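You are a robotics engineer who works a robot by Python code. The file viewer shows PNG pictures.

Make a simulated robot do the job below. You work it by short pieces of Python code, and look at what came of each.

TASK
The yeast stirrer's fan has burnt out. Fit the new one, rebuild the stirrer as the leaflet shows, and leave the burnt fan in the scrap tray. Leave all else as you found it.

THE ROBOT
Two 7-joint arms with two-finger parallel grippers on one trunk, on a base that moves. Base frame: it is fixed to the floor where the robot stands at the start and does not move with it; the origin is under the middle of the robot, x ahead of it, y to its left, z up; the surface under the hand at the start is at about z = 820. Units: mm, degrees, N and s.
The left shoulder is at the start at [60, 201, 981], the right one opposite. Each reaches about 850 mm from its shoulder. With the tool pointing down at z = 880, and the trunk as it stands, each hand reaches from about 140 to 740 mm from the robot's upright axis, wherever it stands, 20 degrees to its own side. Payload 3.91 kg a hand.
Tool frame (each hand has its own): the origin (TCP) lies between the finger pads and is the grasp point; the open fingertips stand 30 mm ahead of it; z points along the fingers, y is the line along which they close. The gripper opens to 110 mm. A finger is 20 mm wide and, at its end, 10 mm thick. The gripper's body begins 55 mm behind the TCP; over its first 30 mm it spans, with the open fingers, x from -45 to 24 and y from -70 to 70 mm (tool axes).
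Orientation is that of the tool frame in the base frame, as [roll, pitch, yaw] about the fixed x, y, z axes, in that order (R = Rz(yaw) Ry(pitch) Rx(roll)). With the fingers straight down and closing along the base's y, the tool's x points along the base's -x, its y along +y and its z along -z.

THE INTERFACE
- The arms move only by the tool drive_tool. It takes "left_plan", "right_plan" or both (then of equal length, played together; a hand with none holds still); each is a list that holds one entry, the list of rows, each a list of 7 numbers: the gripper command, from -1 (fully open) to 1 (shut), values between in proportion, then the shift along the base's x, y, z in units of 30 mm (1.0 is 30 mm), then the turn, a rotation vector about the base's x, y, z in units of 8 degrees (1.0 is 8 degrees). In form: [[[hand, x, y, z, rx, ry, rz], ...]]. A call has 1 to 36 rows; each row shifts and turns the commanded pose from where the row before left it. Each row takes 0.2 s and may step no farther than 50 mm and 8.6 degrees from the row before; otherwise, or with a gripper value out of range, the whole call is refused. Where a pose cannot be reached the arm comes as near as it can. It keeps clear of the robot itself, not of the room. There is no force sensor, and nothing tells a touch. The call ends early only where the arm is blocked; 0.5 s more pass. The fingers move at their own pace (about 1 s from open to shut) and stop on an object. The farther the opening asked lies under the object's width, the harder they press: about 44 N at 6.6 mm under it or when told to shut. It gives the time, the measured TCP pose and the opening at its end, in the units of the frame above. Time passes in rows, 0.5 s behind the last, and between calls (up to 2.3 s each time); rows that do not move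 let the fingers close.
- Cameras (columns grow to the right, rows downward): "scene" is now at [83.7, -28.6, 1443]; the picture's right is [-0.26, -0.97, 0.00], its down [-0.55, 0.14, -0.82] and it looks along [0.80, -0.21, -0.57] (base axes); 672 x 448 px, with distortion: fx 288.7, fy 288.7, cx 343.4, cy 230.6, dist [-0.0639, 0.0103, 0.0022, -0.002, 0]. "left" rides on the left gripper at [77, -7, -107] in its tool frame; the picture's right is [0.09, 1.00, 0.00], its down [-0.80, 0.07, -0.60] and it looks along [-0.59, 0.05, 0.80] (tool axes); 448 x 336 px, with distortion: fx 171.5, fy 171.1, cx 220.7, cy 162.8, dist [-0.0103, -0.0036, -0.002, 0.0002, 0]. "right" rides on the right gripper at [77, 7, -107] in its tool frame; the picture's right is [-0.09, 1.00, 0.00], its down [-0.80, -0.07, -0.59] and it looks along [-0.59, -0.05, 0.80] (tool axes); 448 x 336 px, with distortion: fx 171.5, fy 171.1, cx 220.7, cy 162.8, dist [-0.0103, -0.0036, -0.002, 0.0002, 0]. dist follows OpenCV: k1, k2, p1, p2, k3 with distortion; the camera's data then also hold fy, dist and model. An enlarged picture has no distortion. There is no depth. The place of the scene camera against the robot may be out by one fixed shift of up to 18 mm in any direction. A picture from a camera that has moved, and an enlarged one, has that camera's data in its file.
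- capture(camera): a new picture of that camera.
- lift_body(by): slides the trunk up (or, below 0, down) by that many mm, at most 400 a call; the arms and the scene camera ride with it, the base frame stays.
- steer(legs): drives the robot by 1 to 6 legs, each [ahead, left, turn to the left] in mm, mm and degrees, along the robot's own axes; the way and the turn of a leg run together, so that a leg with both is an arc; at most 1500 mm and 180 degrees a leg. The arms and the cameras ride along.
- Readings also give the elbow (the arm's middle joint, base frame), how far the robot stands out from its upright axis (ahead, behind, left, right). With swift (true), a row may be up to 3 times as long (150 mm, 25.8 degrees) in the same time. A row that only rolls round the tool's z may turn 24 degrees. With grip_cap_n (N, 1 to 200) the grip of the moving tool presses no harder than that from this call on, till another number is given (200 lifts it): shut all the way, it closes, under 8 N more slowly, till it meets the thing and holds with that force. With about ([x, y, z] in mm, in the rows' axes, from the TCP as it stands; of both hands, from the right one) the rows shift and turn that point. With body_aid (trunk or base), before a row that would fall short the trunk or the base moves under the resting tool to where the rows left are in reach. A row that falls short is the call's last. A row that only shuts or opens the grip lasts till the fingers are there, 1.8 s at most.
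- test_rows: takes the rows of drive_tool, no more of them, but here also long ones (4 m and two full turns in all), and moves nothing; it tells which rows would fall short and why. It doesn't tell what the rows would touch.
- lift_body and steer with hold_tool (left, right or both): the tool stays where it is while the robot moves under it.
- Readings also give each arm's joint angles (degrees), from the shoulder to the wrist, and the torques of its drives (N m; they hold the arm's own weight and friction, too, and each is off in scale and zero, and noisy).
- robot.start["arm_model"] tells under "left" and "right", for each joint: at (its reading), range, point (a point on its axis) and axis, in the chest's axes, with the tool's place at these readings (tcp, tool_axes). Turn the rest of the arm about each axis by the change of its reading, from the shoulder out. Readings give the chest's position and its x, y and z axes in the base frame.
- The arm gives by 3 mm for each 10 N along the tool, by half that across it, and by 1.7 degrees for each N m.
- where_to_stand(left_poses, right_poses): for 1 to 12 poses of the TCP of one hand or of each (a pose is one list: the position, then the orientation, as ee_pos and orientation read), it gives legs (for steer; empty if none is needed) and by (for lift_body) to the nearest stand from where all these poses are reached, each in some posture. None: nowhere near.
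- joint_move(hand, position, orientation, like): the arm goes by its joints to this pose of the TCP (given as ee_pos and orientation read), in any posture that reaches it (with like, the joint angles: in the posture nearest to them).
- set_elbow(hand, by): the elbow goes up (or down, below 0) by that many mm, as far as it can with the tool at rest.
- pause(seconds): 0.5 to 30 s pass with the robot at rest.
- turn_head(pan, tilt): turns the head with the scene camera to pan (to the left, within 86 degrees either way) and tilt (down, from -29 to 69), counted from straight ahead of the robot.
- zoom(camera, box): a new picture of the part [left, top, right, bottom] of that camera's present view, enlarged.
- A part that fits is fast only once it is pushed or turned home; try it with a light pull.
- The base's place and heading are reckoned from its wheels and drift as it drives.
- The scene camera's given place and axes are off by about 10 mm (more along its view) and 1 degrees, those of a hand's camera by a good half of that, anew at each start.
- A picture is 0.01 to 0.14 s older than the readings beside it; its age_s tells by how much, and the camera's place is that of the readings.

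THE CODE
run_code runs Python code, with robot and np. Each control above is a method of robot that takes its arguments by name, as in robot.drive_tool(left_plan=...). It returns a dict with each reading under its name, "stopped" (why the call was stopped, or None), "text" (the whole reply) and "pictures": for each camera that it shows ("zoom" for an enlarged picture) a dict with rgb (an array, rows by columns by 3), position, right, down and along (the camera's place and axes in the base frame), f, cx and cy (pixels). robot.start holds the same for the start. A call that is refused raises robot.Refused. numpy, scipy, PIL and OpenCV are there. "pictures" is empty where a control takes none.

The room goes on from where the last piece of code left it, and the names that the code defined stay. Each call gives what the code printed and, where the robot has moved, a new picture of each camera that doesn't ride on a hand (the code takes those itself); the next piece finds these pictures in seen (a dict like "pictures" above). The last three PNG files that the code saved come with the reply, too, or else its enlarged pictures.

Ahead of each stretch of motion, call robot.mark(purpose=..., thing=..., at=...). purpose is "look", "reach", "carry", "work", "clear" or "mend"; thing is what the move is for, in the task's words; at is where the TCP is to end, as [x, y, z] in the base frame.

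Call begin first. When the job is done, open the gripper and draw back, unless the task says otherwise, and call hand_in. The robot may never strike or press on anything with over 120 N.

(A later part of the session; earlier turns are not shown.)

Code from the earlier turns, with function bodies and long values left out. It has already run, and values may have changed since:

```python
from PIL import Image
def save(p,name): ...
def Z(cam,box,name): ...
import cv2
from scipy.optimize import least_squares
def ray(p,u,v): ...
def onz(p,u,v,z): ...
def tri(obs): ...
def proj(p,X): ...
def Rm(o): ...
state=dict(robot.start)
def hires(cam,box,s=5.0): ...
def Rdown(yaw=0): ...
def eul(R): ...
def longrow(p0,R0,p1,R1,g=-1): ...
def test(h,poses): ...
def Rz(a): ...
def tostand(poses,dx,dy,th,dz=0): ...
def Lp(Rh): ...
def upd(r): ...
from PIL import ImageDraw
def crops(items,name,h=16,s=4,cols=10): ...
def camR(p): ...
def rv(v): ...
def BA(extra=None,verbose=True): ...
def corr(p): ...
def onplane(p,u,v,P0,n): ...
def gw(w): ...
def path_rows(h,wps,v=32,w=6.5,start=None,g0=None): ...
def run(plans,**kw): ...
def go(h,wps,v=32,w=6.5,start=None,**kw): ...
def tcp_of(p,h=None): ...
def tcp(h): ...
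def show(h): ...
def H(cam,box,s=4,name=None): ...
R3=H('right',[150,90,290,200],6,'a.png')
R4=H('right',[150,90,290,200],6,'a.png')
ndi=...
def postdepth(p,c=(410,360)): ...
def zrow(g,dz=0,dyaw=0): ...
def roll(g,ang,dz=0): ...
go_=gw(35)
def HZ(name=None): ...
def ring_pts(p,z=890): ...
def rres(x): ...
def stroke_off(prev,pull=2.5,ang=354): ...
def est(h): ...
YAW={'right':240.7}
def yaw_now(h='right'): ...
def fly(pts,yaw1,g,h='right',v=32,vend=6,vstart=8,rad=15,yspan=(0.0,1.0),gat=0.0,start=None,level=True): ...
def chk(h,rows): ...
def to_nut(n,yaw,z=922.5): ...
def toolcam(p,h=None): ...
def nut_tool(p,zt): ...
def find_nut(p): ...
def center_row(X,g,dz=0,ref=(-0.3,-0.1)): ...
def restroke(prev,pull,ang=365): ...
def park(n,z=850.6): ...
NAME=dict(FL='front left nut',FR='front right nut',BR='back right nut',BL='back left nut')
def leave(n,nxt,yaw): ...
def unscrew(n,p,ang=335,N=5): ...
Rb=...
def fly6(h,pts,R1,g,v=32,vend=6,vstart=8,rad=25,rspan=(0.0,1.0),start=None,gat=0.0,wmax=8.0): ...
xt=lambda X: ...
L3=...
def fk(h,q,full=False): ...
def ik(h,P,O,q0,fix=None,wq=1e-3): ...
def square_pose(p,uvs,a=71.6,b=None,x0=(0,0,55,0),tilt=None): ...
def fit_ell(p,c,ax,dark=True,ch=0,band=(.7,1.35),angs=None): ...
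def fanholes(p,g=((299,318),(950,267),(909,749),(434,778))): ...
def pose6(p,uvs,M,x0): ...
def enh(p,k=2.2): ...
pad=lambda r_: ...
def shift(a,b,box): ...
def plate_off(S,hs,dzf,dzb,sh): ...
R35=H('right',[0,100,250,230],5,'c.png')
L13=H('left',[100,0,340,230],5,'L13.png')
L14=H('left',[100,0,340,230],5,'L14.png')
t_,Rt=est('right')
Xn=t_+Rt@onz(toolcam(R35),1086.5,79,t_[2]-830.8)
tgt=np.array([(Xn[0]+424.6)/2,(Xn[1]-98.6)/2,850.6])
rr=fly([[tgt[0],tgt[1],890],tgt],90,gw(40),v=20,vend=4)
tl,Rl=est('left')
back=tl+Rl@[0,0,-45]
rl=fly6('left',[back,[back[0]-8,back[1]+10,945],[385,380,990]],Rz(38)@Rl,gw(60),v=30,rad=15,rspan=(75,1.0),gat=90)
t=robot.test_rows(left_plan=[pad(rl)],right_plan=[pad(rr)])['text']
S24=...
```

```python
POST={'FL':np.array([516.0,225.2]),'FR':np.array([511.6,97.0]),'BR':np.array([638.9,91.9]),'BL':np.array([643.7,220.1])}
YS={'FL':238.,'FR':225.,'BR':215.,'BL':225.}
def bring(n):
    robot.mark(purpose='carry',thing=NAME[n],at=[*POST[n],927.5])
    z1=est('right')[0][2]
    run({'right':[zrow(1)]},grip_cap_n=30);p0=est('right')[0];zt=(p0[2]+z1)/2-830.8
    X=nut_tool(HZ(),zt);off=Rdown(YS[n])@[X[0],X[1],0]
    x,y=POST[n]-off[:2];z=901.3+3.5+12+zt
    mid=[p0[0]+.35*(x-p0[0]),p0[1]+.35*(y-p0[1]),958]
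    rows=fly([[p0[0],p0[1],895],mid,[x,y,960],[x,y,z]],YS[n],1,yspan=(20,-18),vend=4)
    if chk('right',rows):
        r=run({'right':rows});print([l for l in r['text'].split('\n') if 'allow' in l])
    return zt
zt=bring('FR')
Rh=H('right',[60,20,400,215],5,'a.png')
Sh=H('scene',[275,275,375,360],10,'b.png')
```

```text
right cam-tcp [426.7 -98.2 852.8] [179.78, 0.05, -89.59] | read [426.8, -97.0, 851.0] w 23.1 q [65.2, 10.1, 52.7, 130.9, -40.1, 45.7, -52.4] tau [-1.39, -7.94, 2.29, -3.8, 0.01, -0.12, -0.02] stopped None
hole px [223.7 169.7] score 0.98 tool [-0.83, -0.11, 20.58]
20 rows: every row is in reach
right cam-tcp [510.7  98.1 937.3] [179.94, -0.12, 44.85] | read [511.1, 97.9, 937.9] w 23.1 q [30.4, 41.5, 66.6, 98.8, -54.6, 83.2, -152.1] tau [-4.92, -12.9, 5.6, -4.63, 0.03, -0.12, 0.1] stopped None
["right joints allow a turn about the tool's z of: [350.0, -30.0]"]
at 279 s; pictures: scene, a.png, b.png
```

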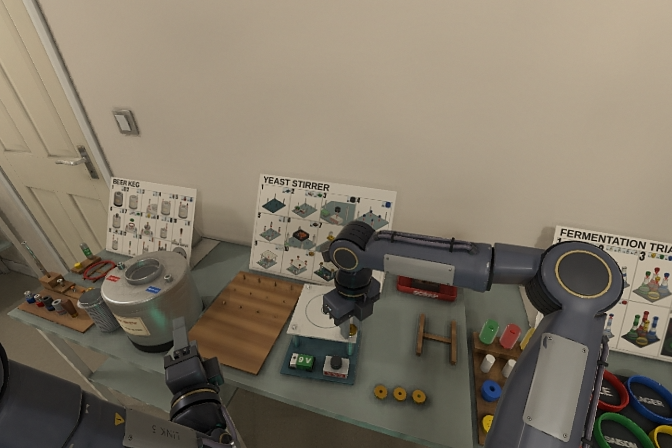

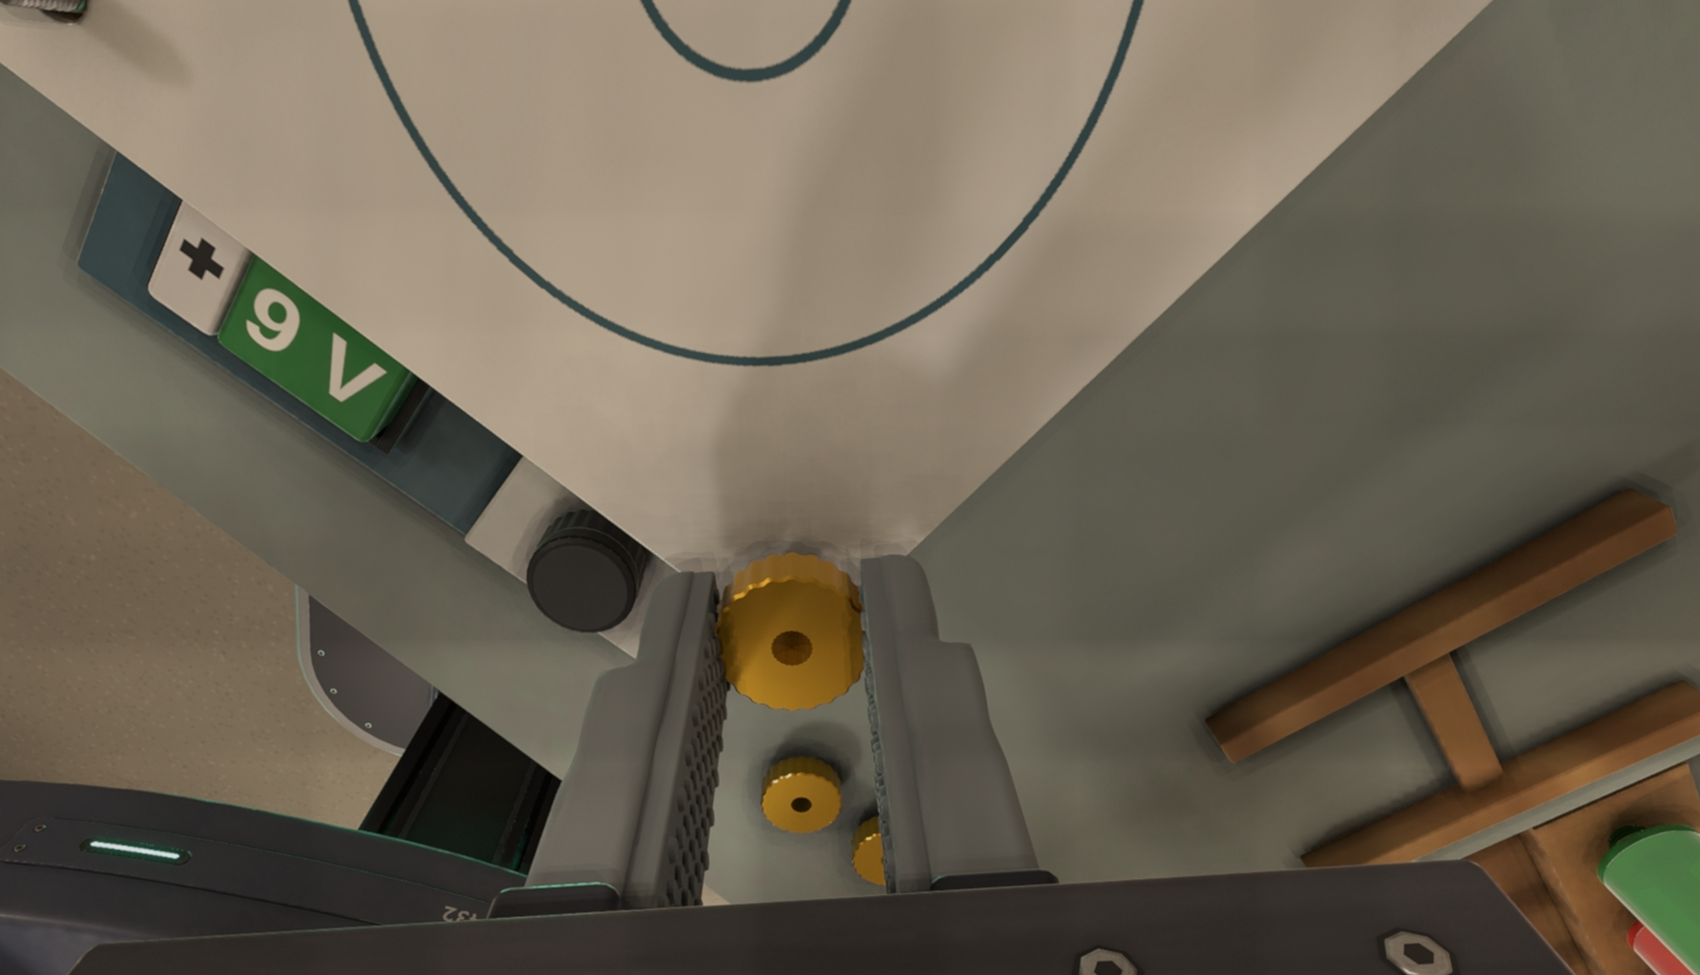

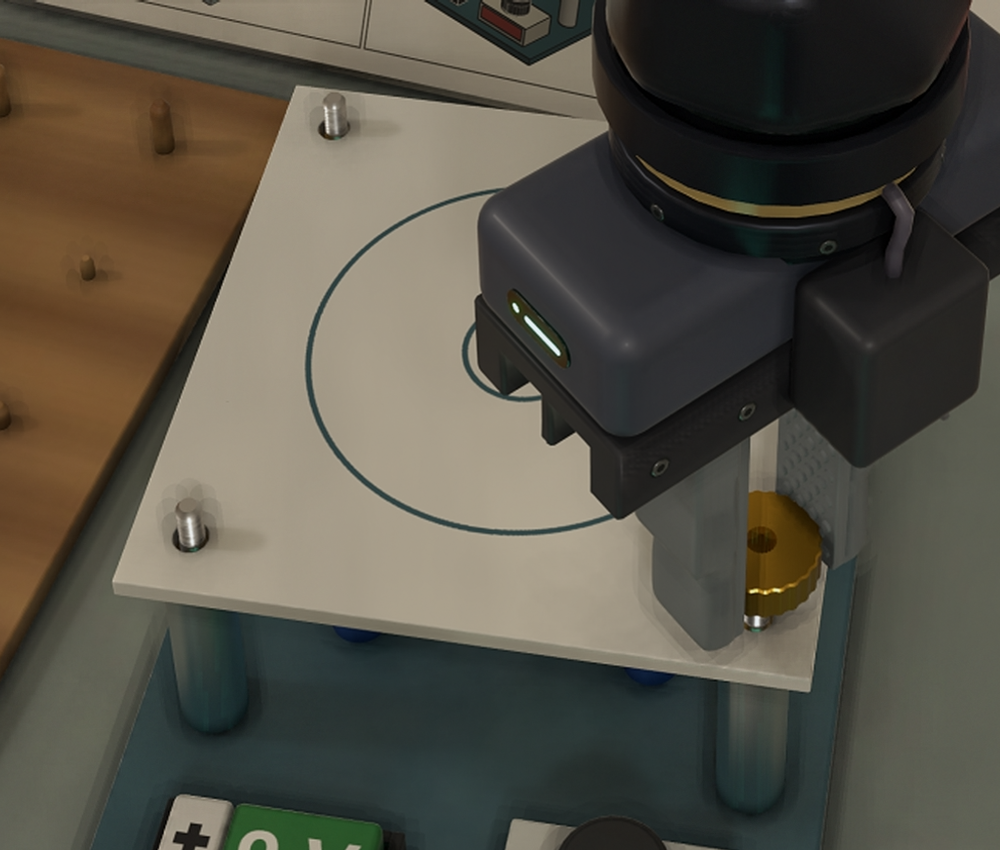

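```python
def gray(p): return ndi.gaussian_filter(p['rgb'][...,0].astype(float),1.0)
def plate_fit(c,C0,R0_,rin=15.0,rout=52.0,half=78.0,free_r=False,prior=(1.0,1.0,0.7,0.12,0.12,0.25),name=None,mask=None,search=(2.5,1.2,0.8)):
    """c: camera (in any frame); C0,R0_: guess of the plate's top centre and axes (z up) in that frame"""
    g=gray(c);Hh,W=g.shape;x=np.zeros(9);x[6:]=[rin,rout,half]
    def pts(x,S):
        R=R0_@rv(x[3:6]);C=C0+R0_@x[:3];out=[]
        for k,t,d,zz in S:
            if k<2: q=np.array([np.cos(t),np.sin(t),0])*(x[6+k]+d)
            else:
                nx=Rz(90*(k-2))[:,0];ny=Rz(90*(k-2))[:,1];q=nx*(x[8]+d)+ny*t+[0,0,zz]
            out.append(C+R@q)
        return np.array(out)
    camp=R0_.T@(np.array(c['position'])-C0)
    S=[(0,t,0) for t in np.linspace(0,2*np.pi,40,endpoint=False)]+[(1,t,0) for t in np.linspace(0,2*np.pi,120,endpoint=False)]
    for k in range(4):
        zz=-5.0 if camp@Rz(90*k)[:,0]>half else 0.
        if zz==0: S+=[(2+k,t,zz) for t in np.linspace(-74,74,50)]
    for sr in search:
        M=[];ds=np.linspace(-sr-1.2,sr+1.2,61)
        for k,t,zz in S:
            X=pts(x,[(k,t,d,zz) for d in (ds[0],ds[-1])]);X=X[0]+np.outer(np.linspace(0,1,61),X[1]-X[0])
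            if ((X[0]-c['position'])@c['along'])<20: continue
            uv=proj(c,X)
            if uv.min()<3 or uv[:,0].max()>W-4 or uv[:,1].max()>Hh-4: continue
            if mask is not None and (mask[int(uv[0,1]),int(uv[0,0])] or mask[int(uv[-1,1]),int(uv[-1,0])]): continue
            v=ndi.map_coordinates(g,[uv[:,1],uv[:,0]],order=1)
            if k<2:
                b=min(v[:5].mean(),v[-5:].mean())
                if b<90 or v.min()>.68*b or abs(v[:5].mean()-v[-5:].mean())>.12*b: continue
                w=np.clip((b+v.min())/2-v,0,None);m=(uv*w[:,None]).sum(0)/w.sum()
            else:
                a,b=v[:8].mean(),v[-8:].mean()
                if a<105 or b>.8*a or v[:8].std()>4: continue
                d=-np.gradient(v);i=np.argmax(d)
                if i<5 or i>55: continue
                w=np.clip(d-d[i]*.5,0,None);w[np.abs(np.arange(61)-i)>6]=0;m=(uv*w[:,None]).sum(0)/w.sum()
            M.append((k,t,zz,m))
        def res(x):
            R=R0_@rv(x[3:6]);C=C0+R0_@x[:3];r=[]
            for k,t,zz,m in M:
                q=R.T@(onplane(c,*m,C+R[:,2]*zz,R[:,2])-C)
                r.append((np.hypot(q[0],q[1])-x[6+k]) if k<2 else q@Rz(90*(k-2))[:,0]-x[8])
            r=list(np.array(r)/.25)+list(x[:6]/np.array(prior))+list((x[6:]-[rin,rout,half])/(1. if free_r else .01))
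            return np.array(r)
        s=least_squares(res,x,loss='soft_l1',f_scale=1.);x=s.x
    print('fit',np.round(x,2).tolist(),'n',np.bincount([m[0] for m in M],minlength=6).tolist(),'rms %.3f'%(np.median(np.abs(s.fun[:len(M)]))*.25*1.48))
    if name:
        im=Image.fromarray(c['rgb']);d=ImageDraw.Draw(im)
        for m in M: d.ellipse([m[3][0]-2,m[3][1]-2,m[3][0]+2,m[3][1]+2],fill='magenta')
        im.save(name)
    return C0+R0_@x[:3],R0_@rv(x[3:6]),x
cS24=corr(S24)
PC,PRot,xx=plate_fit(cS24,np.array([577.6,158.6,891.1]),Rz(-2.0),free_r=True,prior=(2,2,.05,.05,.05,.5),name='b.png');print(PC,eul(PRot))
RIN,ROUT,HALF=xx[6:]
crops([('tip',S24,u) for u in [(187,508),(757,586),(825,160),(334,100)]]+[('hole',S24,u) for u in [(190,539),(754,617),(821,188),(333,130)]],'a.png',h=26,s=6,cols=4)
```

```text
fit [-0.01, 0.19, 0.0, -0.04, 0.34, -0.13, 14.78, 52.2, 77.79] n [40, 120, 43, 50, 0, 0] rms 0.049
[577.6 158.8 891.1] [-0.   0.3 -2.1]
at 279 s; pictures: b.png, a.png
```

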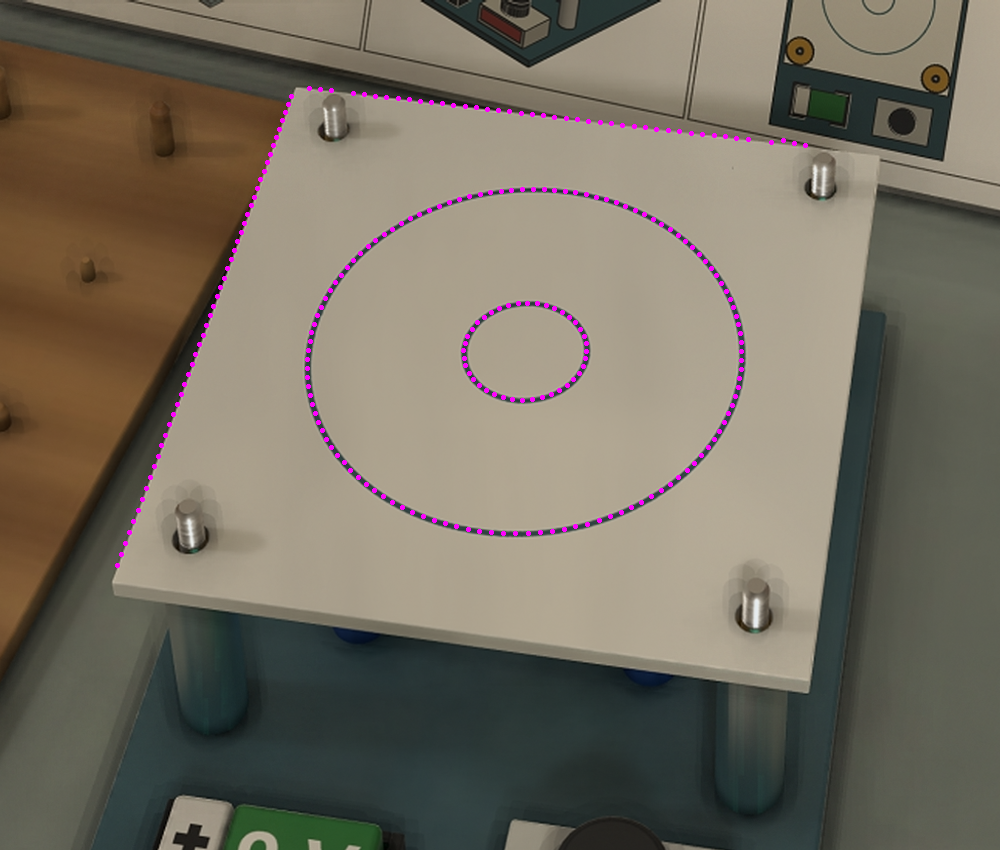

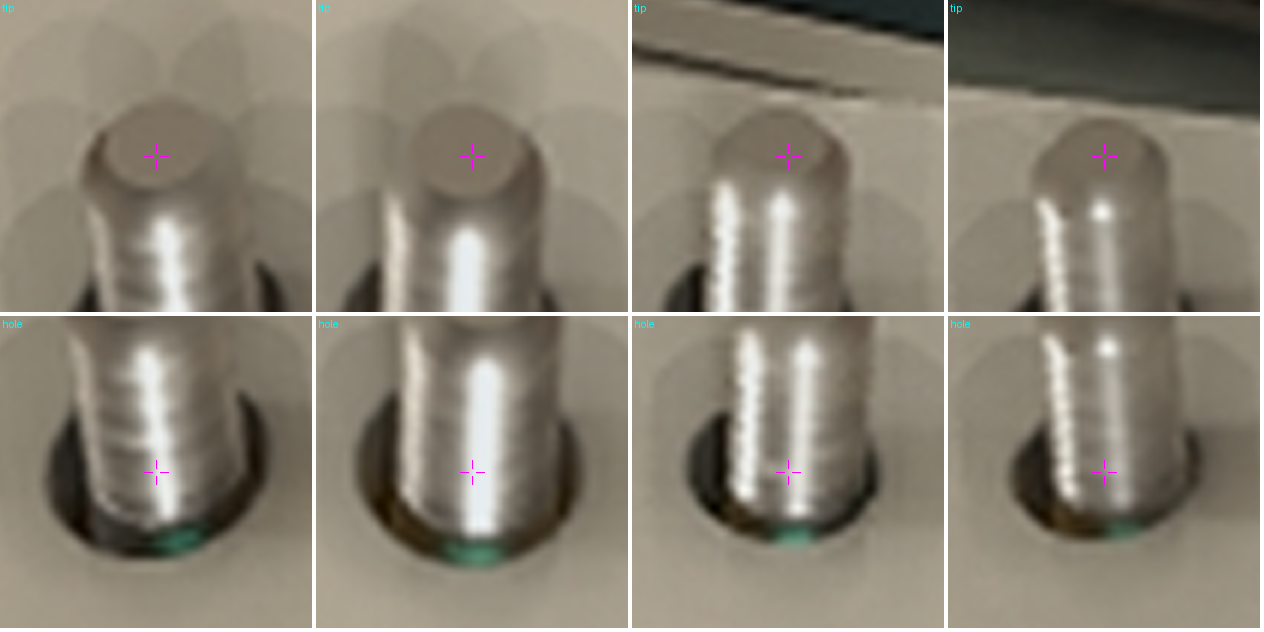

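```python
PP={'FL':(-63.9,63.6),'FR':(-63.9,-64.4),'BR':(64.1,-64.4),'BL':(64.1,63.6)}
def rim_depth(p):
    """the nut's top face in the tool frame, from its far rim's size; p is an HZ picture"""
    c,s=find_nut(p);return c,s
def post_vs_nut(n,p,zt,name='a.png'):
    t,Rt=est('right');c=toolcam(p)
    m=np.zeros(p['rgb'].shape[:2],bool)
    poly=proj(c,[[11,-24,31],[11,24,31],[11,32,-50],[11,-32,-50]]).astype(np.int32);mm=np.zeros(m.shape,np.uint8);cv2.fillPoly(mm,[poly],1)
    v=proj(c,[[24,-60,-55],[24,60,-55]]);cv2.fillPoly(mm,[np.array([v[0],v[1],[v[1][0],5000],[v[0][0],5000]]).astype(np.int32)],1)
    C,R,x=plate_fit(c,Rt.T@(PC-t),Rt.T@Rz(-2.1),RIN,ROUT,77.9,name=name,mask=mm>0)
    tip=C+R@[*PP[n],10.2];X=nut_tool(HZ(),zt)
    d=tip-(X+[0,0,12]);dw=Rt@np.array([d[0],d[1],0])
    print('tip',np.round(tip,2).tolist(),'gap %.1f'%d[2],'move',np.round(dw[:2],2).tolist(),'tilt',np.round(R[:2,2]*57.3,2).tolist());return dw,d[2]
dw,gap=post_vs_nut('FR',Rh,zt)
sh=shift(S24,Sh,(100,480,300,620)).astype(float);print(sh)
ztop=est('right')[0][2]-zt
print('scene',onplane(cS24,*(np.array([761.5,540])-sh),PC+PRot[:,2]*(10.2+gap+12),PRot[:,2])-(PC+PRot@[*PP['FR'],10.2+gap+12]))
```

```text
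fit [-0.95, 1.05, -0.03, 0.07, 0.0, -0.13, 14.78, 52.2, 77.9] n [12, 55, 0, 0, 34, 33] rms 0.023
hole px [223.7 169.7] score 0.98 tool [-0.82, -0.1, 20.58]
tip [-0.49, -0.43, 36.42] gap 3.8 move [0.01, 0.47] tilt [0.06, 0.08]
[ 0.1 -1.2]
scene [-0.5 -0.7  0. ]
at 279 s; pictures: a.png
```

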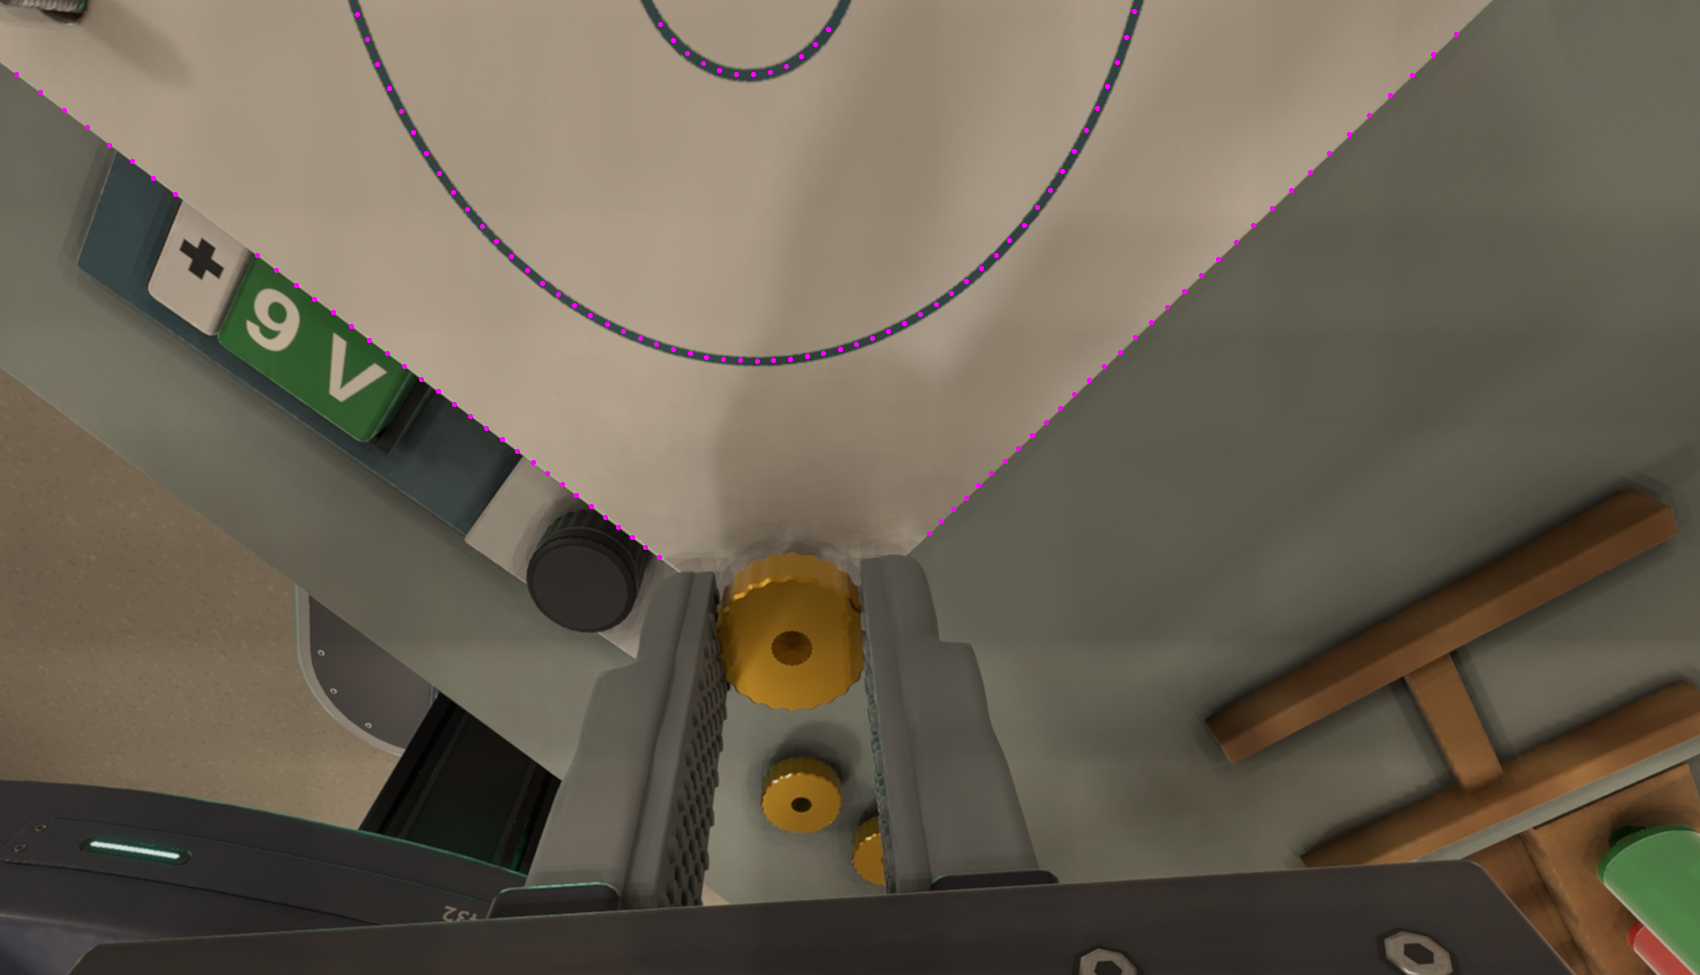

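```python
robot.mark(purpose='work',thing=NAME['FR'],at=[*POST['FR'],923.5])
r=run({'right':[[1,.12/30,.55/30,-1.5/30,0,0,0],zrow(1,-2.5),zrow(1,-2.5),zrow(1,-2.5),zrow(1,-2)]})
Rh=H('right',[60,20,400,215],4);dw,gap=post_vs_nut('FR',Rh,zt,name=None)
p=HZ();Image.fromarray(p['rgb']).resize((896,672)).save('a.png')
```

```text
right cam-tcp [510.3  96.5 928.4] [179.91, 0.01, 44.94] | read [510.7, 97.4, 927.7] w 23.1 q [30.4, 42.2, 65.7, 99.5, -55.4, 82.1, -151.6] tau [-5.27, -10.55, 4.57, -3.32, 0.04, -0.84, 0.11] stopped None
fit [-1.36, -0.55, -0.45, 0.02, 0.01, -0.03, 14.78, 52.2, 77.9] n [12, 55, 0, 0, 30, 32] rms 0.019
hole px [223.8 170.1] score 0.97 tool [-0.89, -0.1, 20.58]
tip [-0.82, 0.04, 27.21] gap -5.4 move [0.15, -0.05] tilt [-0.01, 0.12]
at 280 s; pictures: scene, a.png
```

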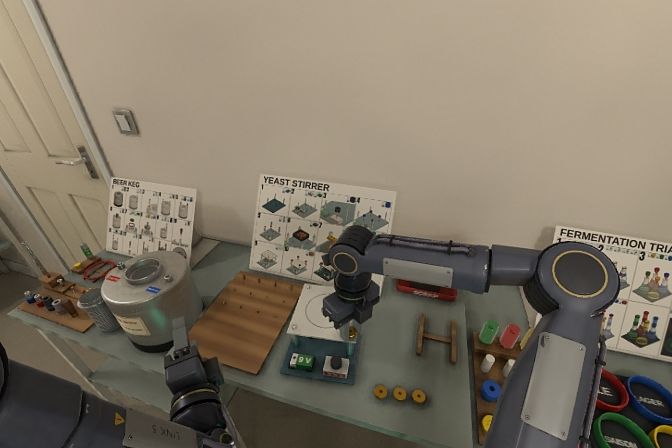

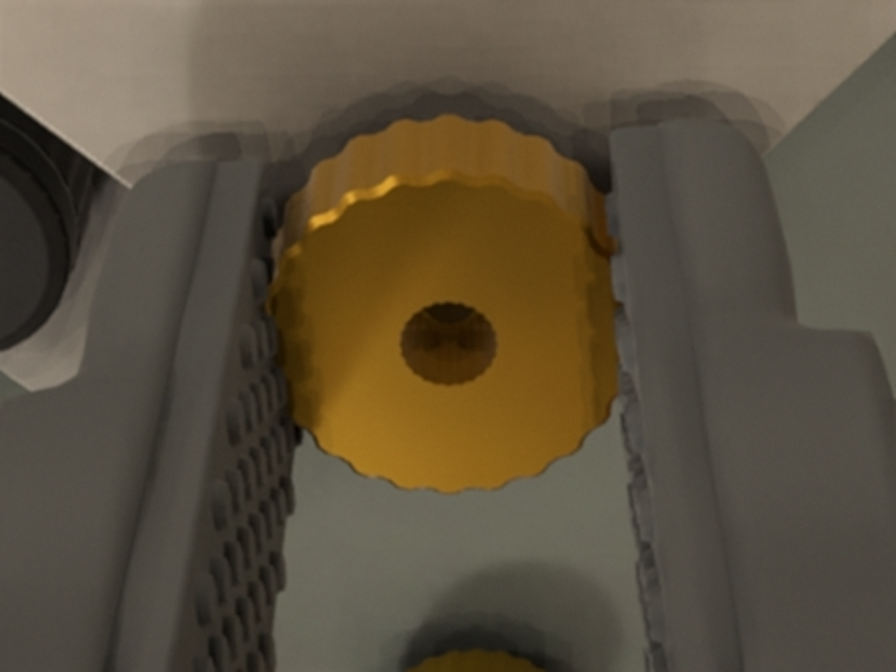

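```python
q0=HZ()
chk('right',roll(1,-340,-.94))
r=run({'right':roll(1,-340,-.94)});YAW['right']-=340
q1=HZ();nut_tool(q1,zt)
Rh=H('right',[60,20,400,215],4,'b.png');dw,gap=post_vs_nut('FR',Rh,zt,name=None)
Image.fromarray(np.hstack([q0['rgb'],q1['rgb']])).resize((1792,672)).save('a.png')
```

```text
15 rows: every row is in reach
right cam-tcp [511.4  96.4 926.5] [179.84, 0.04, 64.68] | read [511.4, 97.6, 927.3] w 23.1 q [-14.0, 25.5, -0.1, 99.5, -22.3, 61.8, 163.0] tau [-4.07, -7.56, 2.24, -5.53, 0.17, -0.99, 0.12] stopped None
hole px [224.2 170.1] score 0.97 tool [-0.91, -0.04, 20.58]
fit [0.32, -1.12, -0.34, 0.17, -0.02, -0.48, 14.78, 52.2, 77.9] n [16, 57, 0, 0, 27, 37] rms 0.037
hole px [224.2 170.2] score 0.97 tool [-0.91, -0.04, 20.58]
tip [-0.88, 0.08, 26.17] gap -6.4 move [0.13, -0.03] tilt [-0.18, 0.13]
at 284 s; pictures: scene, b.png, a.png
```

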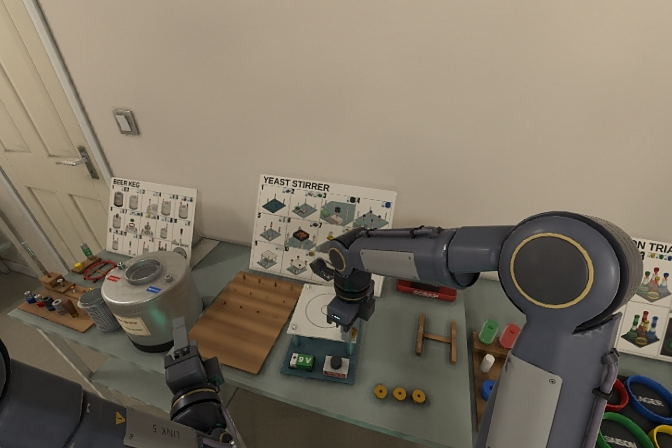

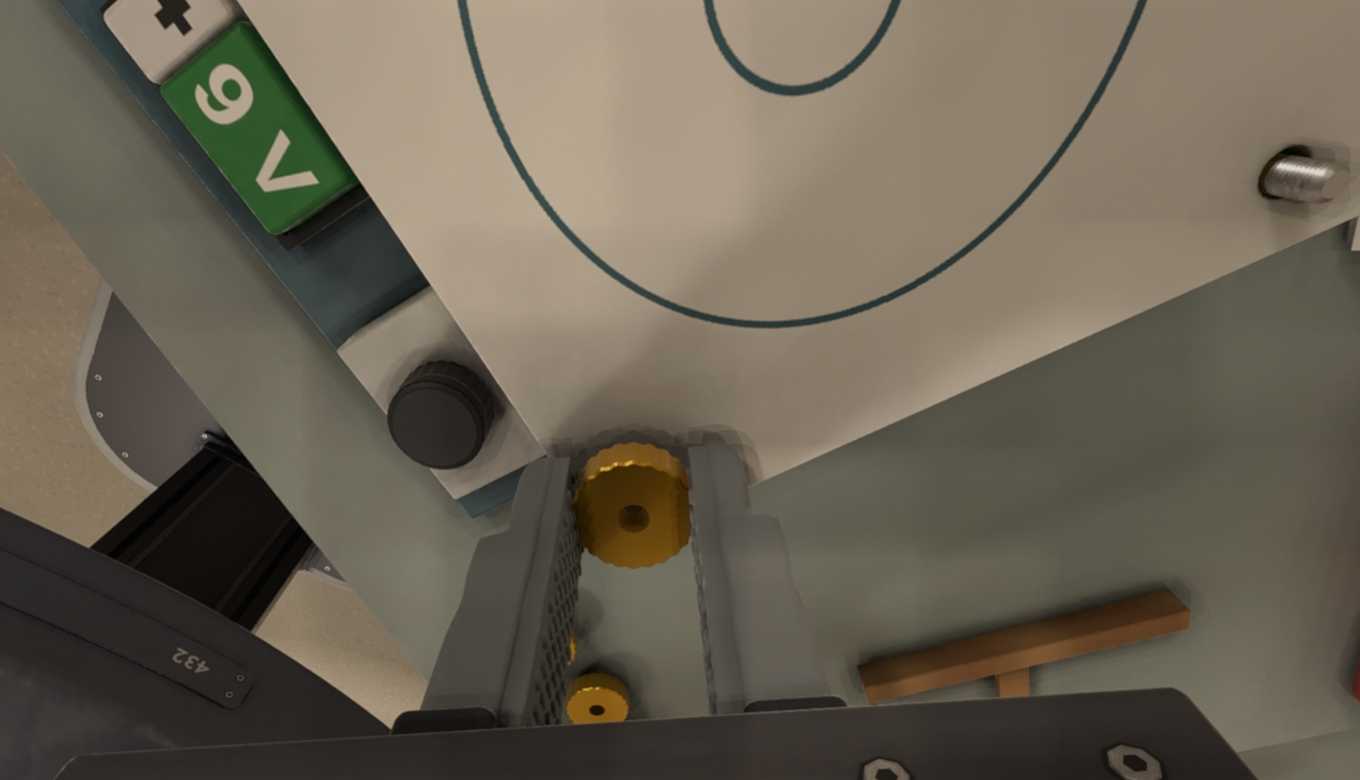

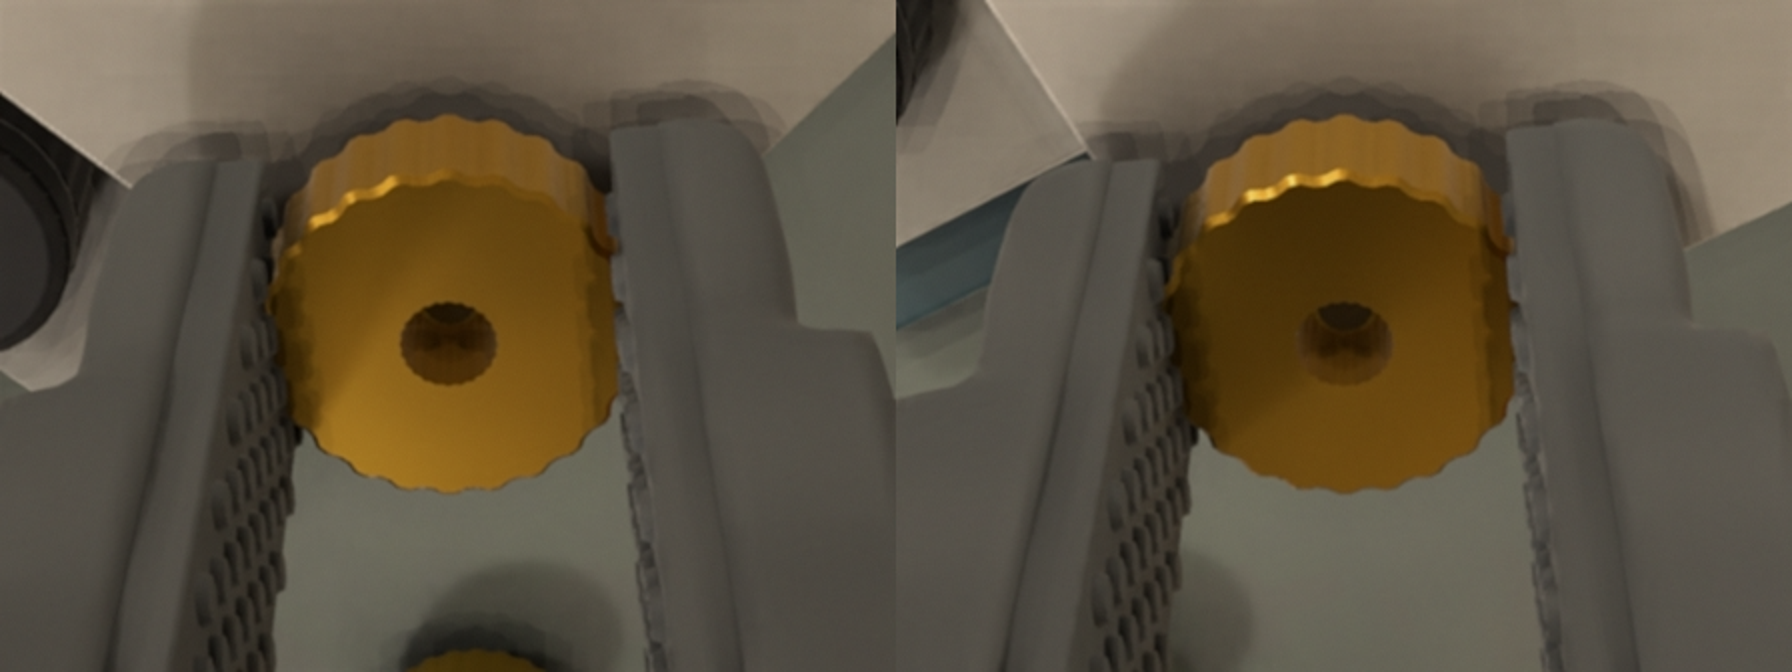

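```python
def tip_tool(n,name=None):
    p=H('right',[60,20,400,215],4);t,Rt=est('right');c=toolcam(p);w=state['right_grip_width']/2+13
    mm=np.zeros(p['rgb'].shape[:2],np.uint8);cv2.fillPoly(mm,[proj(c,[[11,-w,31],[11,w,31],[11,w+8,-50],[11,-w-8,-50]]).astype(np.int32)],1)
    v=proj(c,[[24,-60,-55],[24,60,-55]]);cv2.fillPoly(mm,[np.array([v[0],v[1],[v[1][0],5000],[v[0][0],5000]]).astype(np.int32)],1)
    C,R,x=plate_fit(c,Rt.T@(PC-t),Rt.T@Rz(-2.1),RIN,ROUT,77.9,name=name,mask=mm>0)
    tip=C+R@[*PP[n],10.2];print('tip',np.round(tip,2).tolist());return tip
def regrip(n,inside,relax,back=340):
    r=run({'right':[zrow(1,relax),zrow(go_)]+roll(go_,back)});YAW['right']+=back
    tip=tip_tool(n);dz=(20+12-inside)-tip[2];X=nut_tool(HZ(),tip[2]+inside-12)
    rows=[]
    if np.hypot(X[0]+.5,X[1]+.1)>.8 or abs(dz)>1.0: rows.append(center_row(X,go_,float(np.clip(dz,-1.5,1.5))*(abs(dz)>.6),ref=(-.5,-.1)))
    return rows
inside=6.35;seq=[];relax=1.8
for i in range(3):
    rows=regrip('FR',inside,relax)
    r=run({'right':rows+[zrow(1),zrow(1,-.6)]+roll(1,-340,-.94)},grip_cap_n=30);YAW['right']-=340;inside+=.944;relax=.4
    seq.append(HZ());nut_tool(seq[-1],20)
tip=tip_tool('FR')
Image.fromarray(np.hstack([p['rgb'] for p in seq]+[Rb['rgb']])).save('a.png')
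```

```text
right cam-tcp [512.1  98.  925.9] [179.82, 0.03, 45.12] | read [510.7, 97.0, 925.6] w 35.2 q [30.4, 42.4, 65.7, 99.6, -55.7, 82.0, -151.7] tau [-4.5, -12.58, 5.97, -4.46, 0.09, -0.09, 0.06] stopped None
fit [-2.21, 0.27, -0.79, 0.06, 0.1, 0.54, 14.78, 52.2, 77.9] n [14, 55, 0, 0, 26, 30] rms 0.023
tip [-1.85, -0.55, 25.21]
hole px [220.5 180.7] score 0.97 tool [-1.96, -0.66, 19.56]
centering by [-1.42, -0.64, -0.0]
right cam-tcp [510.1  96.2 924. ] [179.8, 0.11, 64.46] | read [511.1, 96.3, 924.1] w 25.0 q [-14.0, 25.5, -0.1, 100.0, -22.5, 61.3, 163.3] tau [-5.69, -10.72, 3.65, -5.21, 0.63, -0.1, 0.12] stopped None
hole px [223.8 171.6] score 0.98 tool [-0.78, -0.08, 20.0]
right cam-tcp [509.9  98.  924. ] [179.92, -0.1, 45.09] | read [509.1, 97.2, 924.2] w 34.8 q [30.6, 42.4, 65.6, 100.2, -55.8, 81.4, -151.4] tau [-4.58, -12.61, 5.45, -3.73, -0.02, -0.27, 0.1] stopped None
fit [-2.26, 1.19, -0.87, 0.1, 0.03, 0.54, 14.78, 52.2, 77.9] n [10, 53, 0, 0, 25, 30] rms 0.023
tip [0.02, 0.32, 23.72]
hole px [225.5 170.8] score 0.99 tool [-0.06, 0.23, 19.01]
right cam-tcp [511.7  97.1 923.4] [-179.98, 0.13, 64.58] | read [510.9, 97.4, 922.8] w 23.2 q [-14.0, 25.7, -0.2, 100.0, -22.3, 61.1, 163.1] tau [-5.65, -9.78, 3.46, -4.37, 0.76, -0.23, 0.1] stopped None
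hole px [224.1 174. ] score 0.97 tool [-1.18, -0.08, 20.0]
right cam-tcp [511.3  96.3 922.8] [179.93, -0.15, 44.81] | read [511.0, 97.3, 922.3] w 35.1 q [30.6, 42.5, 65.5, 100.2, -56.0, 81.3, -151.3] tau [-4.22, -12.66, 5.76, -3.97, 0.11, -0.12, 0.04] stopped None
fit [-0.27, -0.2, -0.37, 0.08, 0.06, 0.21, 14.78, 52.2, 77.9] n [11, 53, 0, 0, 25, 31] rms 0.027
tip [-0.27, 0.44, 21.64]
hole px [226.4 176.7] score 0.99 tool [-0.32, 0.35, 17.88]
centering by [0.44, -0.19, 0.0]
right cam-tcp [509.1  96.7 923.3] [179.85, -0.06, 64.61] | read [510.8, 97.2, 922.3] w 24.9 q [-12.7, 25.6, 1.4, 100.1, -23.2, 61.2, 163.6] tau [-4.29, -10.22, 2.74, -5.46, 0.02, -0.36, 0.13] stopped None
hole px [223.5 171.4] score 0.98 tool [-0.75, -0.13, 20.0]
fit [-0.51, -1.12, -0.44, 0.13, 0.01, -0.77, 14.78, 52.2, 77.9] n [15, 57, 0, 0, 26, 36] rms 0.032
tip [-0.34, 0.11, 22.08]
at 311 s; pictures: scene, a.png
```

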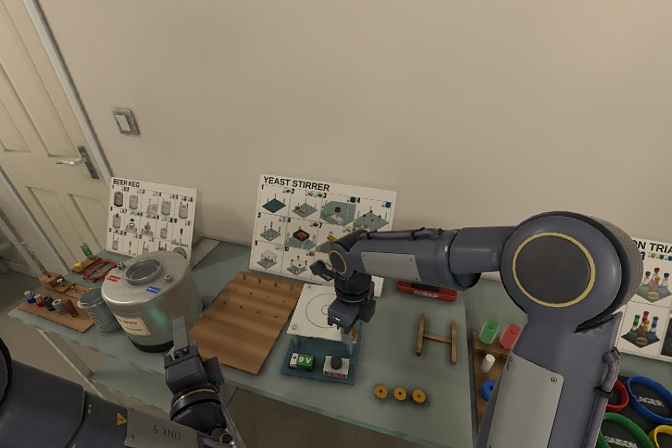

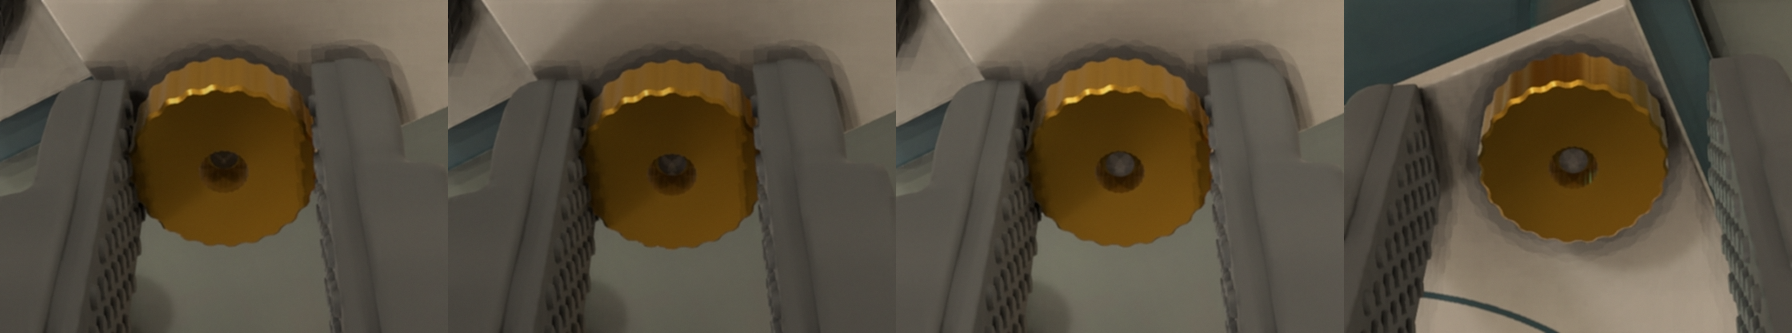

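```python
rows=regrip('FR',inside,0.6,back=300)
Sx=H('scene',[275,275,375,385],8)
r=run({'right':rows+[zrow(1)]+roll(1,-94,-.25)},grip_cap_n=25);YAW['right']-=94;turned=1360+94
seq=[HZ()]
for i in range(6):
    r=run({'right':roll(1,-35,-.08)});YAW['right']-=35;turned+=35;seq.append(HZ());t7=state['right_joint torques'][6];print(turned,t7)
    if abs(t7)>.25 or r['stopped']: break
Image.fromarray(np.hstack([p['rgb'][30:270,110:340] for p in seq])).resize((int(230*1.2)*len(seq),288)).save('a.png')
Sy=H('scene',[275,275,375,385],8);Image.fromarray(np.hstack([Sx['rgb'],Sy['rgb']])).save('b.png')
```

```text
right cam-tcp [510.2  98.2 922.7] [179.73, 0.15, 4.63] | read [510.6, 97.7, 922.4] w 35.0 q [27.1, 38.6, 58.5, 100.0, -51.5, 77.5, -114.2] tau [-4.72, -12.94, 5.01, -4.18, 0.08, -0.23, 0.09] stopped None
fit [-1.5, 0.76, -0.79, -0.07, -0.14, -0.09, 14.77, 52.2, 77.9] n [39, 59, 0, 0, 25, 23] rms 0.059
tip [-0.57, 0.12, 22.11]
hole px [224.3 173.4] score 0.98 tool [-0.63, 0.01, 19.29]
right cam-tcp [509.9  96.8 922.4] [-179.99, 0.04, -89.57] | read [510.4, 98.4, 921.5] w 23.5 q [16.3, 31.2, 40.8, 100.2, -41.5, 69.6, -27.3] tau [-4.79, -12.24, 4.24, -4.14, 0.4, 0.46, 0.07] stopped None
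right cam-tcp [511.2  98.6 923.1] [179.95, 0.06, -123.66] | read [510.8, 98.0, 921.6] w 23.6 q [11.2, 29.2, 33.2, 100.1, -37.7, 67.4, 3.7] tau [-4.47, -12.03, 3.45, -4.71, 0.7, 0.39, 0.54] stopped None
1489 0.54
at 318 s; pictures: scene, a.png, b.png
```

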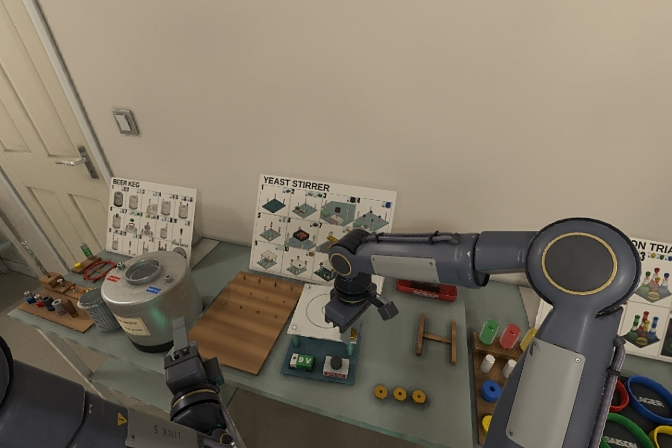

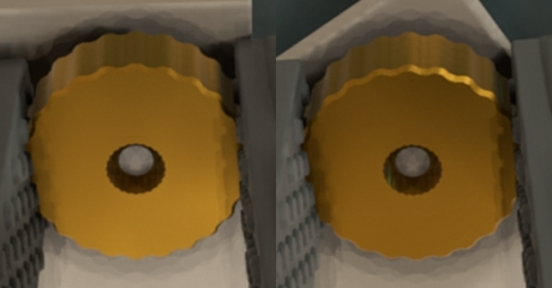

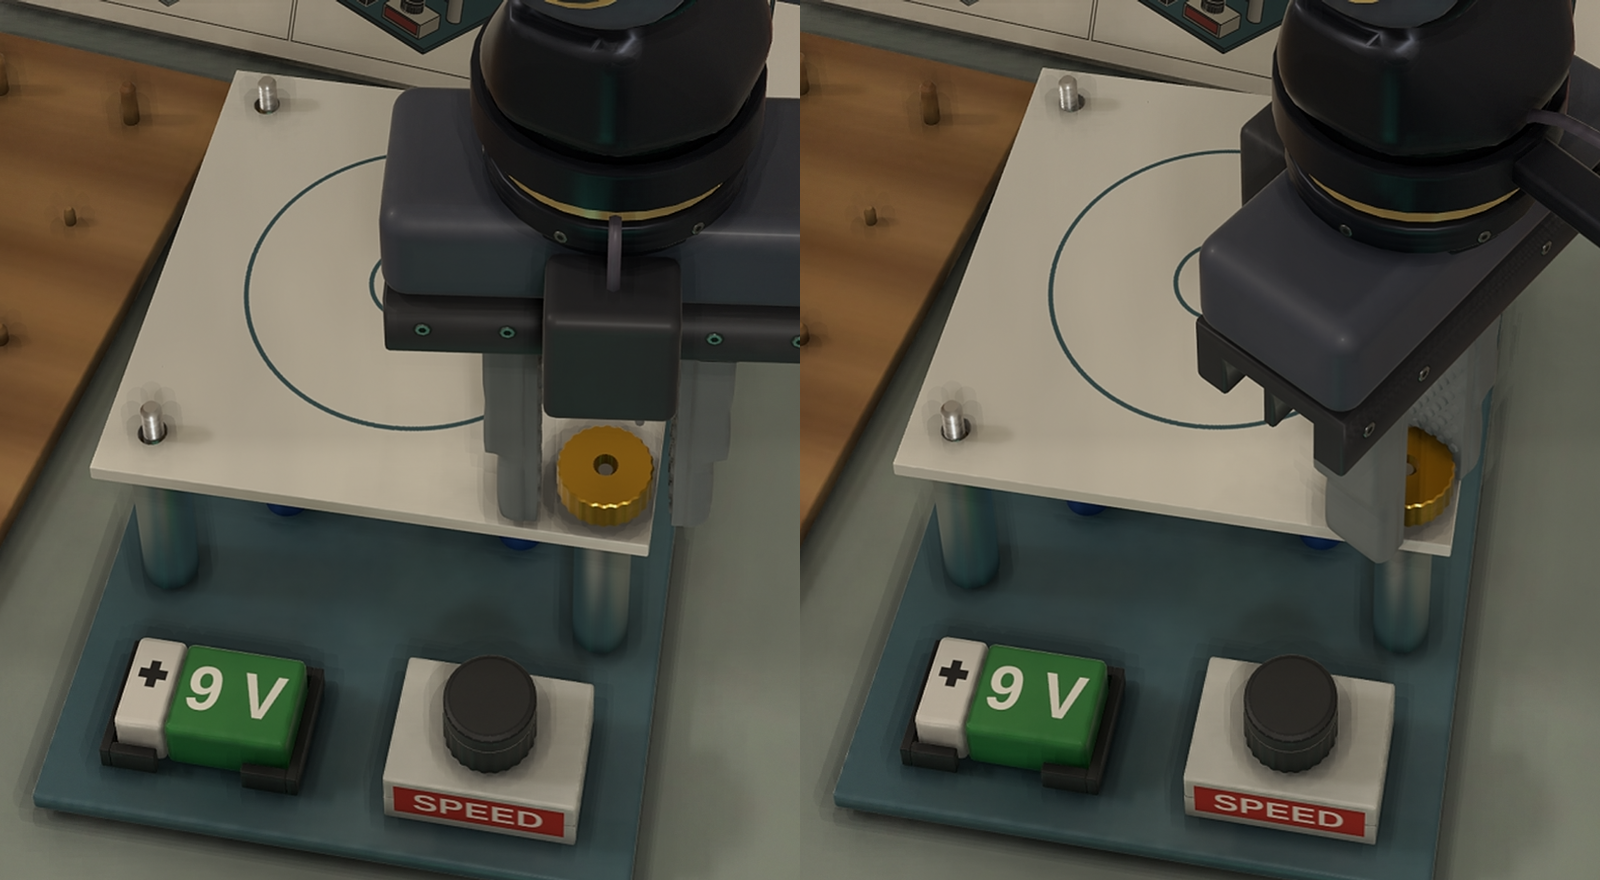

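```python
def hole_crop(p):
    c,s=find_nut(p);return tuple(c)
R4z=dict(R4);R4z['rgb']=R4['rgb'][186:186+336,186:186+448]
R3z=dict(R3);R3z['rgb']=R3['rgb'][186:186+336,186:186+448]
crops([('start FL',R4z,hole_crop(R4z)),('start BL',Rb,hole_crop(Rb)),('1454',seq[0],hole_crop(seq[0])),('1489',seq[-1],hole_crop(seq[-1]))],'a.png',h=30,s=7,cols=4)
def unroll(p,r=12.6,zt=19.5):
    c=toolcam(p);X=onz(c,*find_nut(p)[0],zt);a=np.radians(np.linspace(120,240,241));out=[]
    g=p['rgb'].astype(float);m=(g[...,0]-g[...,2])/(g[...,0]+g[...,2]+1)
    rs=np.linspace(11.5,14,26)
    for t in a:
        uv=proj(c,X+np.outer(rs,[np.cos(t),np.sin(t),0]));v=ndi.map_coordinates(m,[uv[:,1],uv[:,0]],order=1);out.append(((v-v[-1])/(v[0]-v[-1])).clip(0,1).mean()*2.5+11.5)
    out=np.array(out);k=slice(40,200);z=(out[k]-out[k].mean())@np.exp(-24j*a[k]);return np.degrees(np.angle(z))/24,abs(z)/80
print([np.round(unroll(p),2).tolist() for p in seq])
```

```text
[[-5.63, 0.2], [-3.43, 0.19]]
at 318 s; pictures: a.png
```

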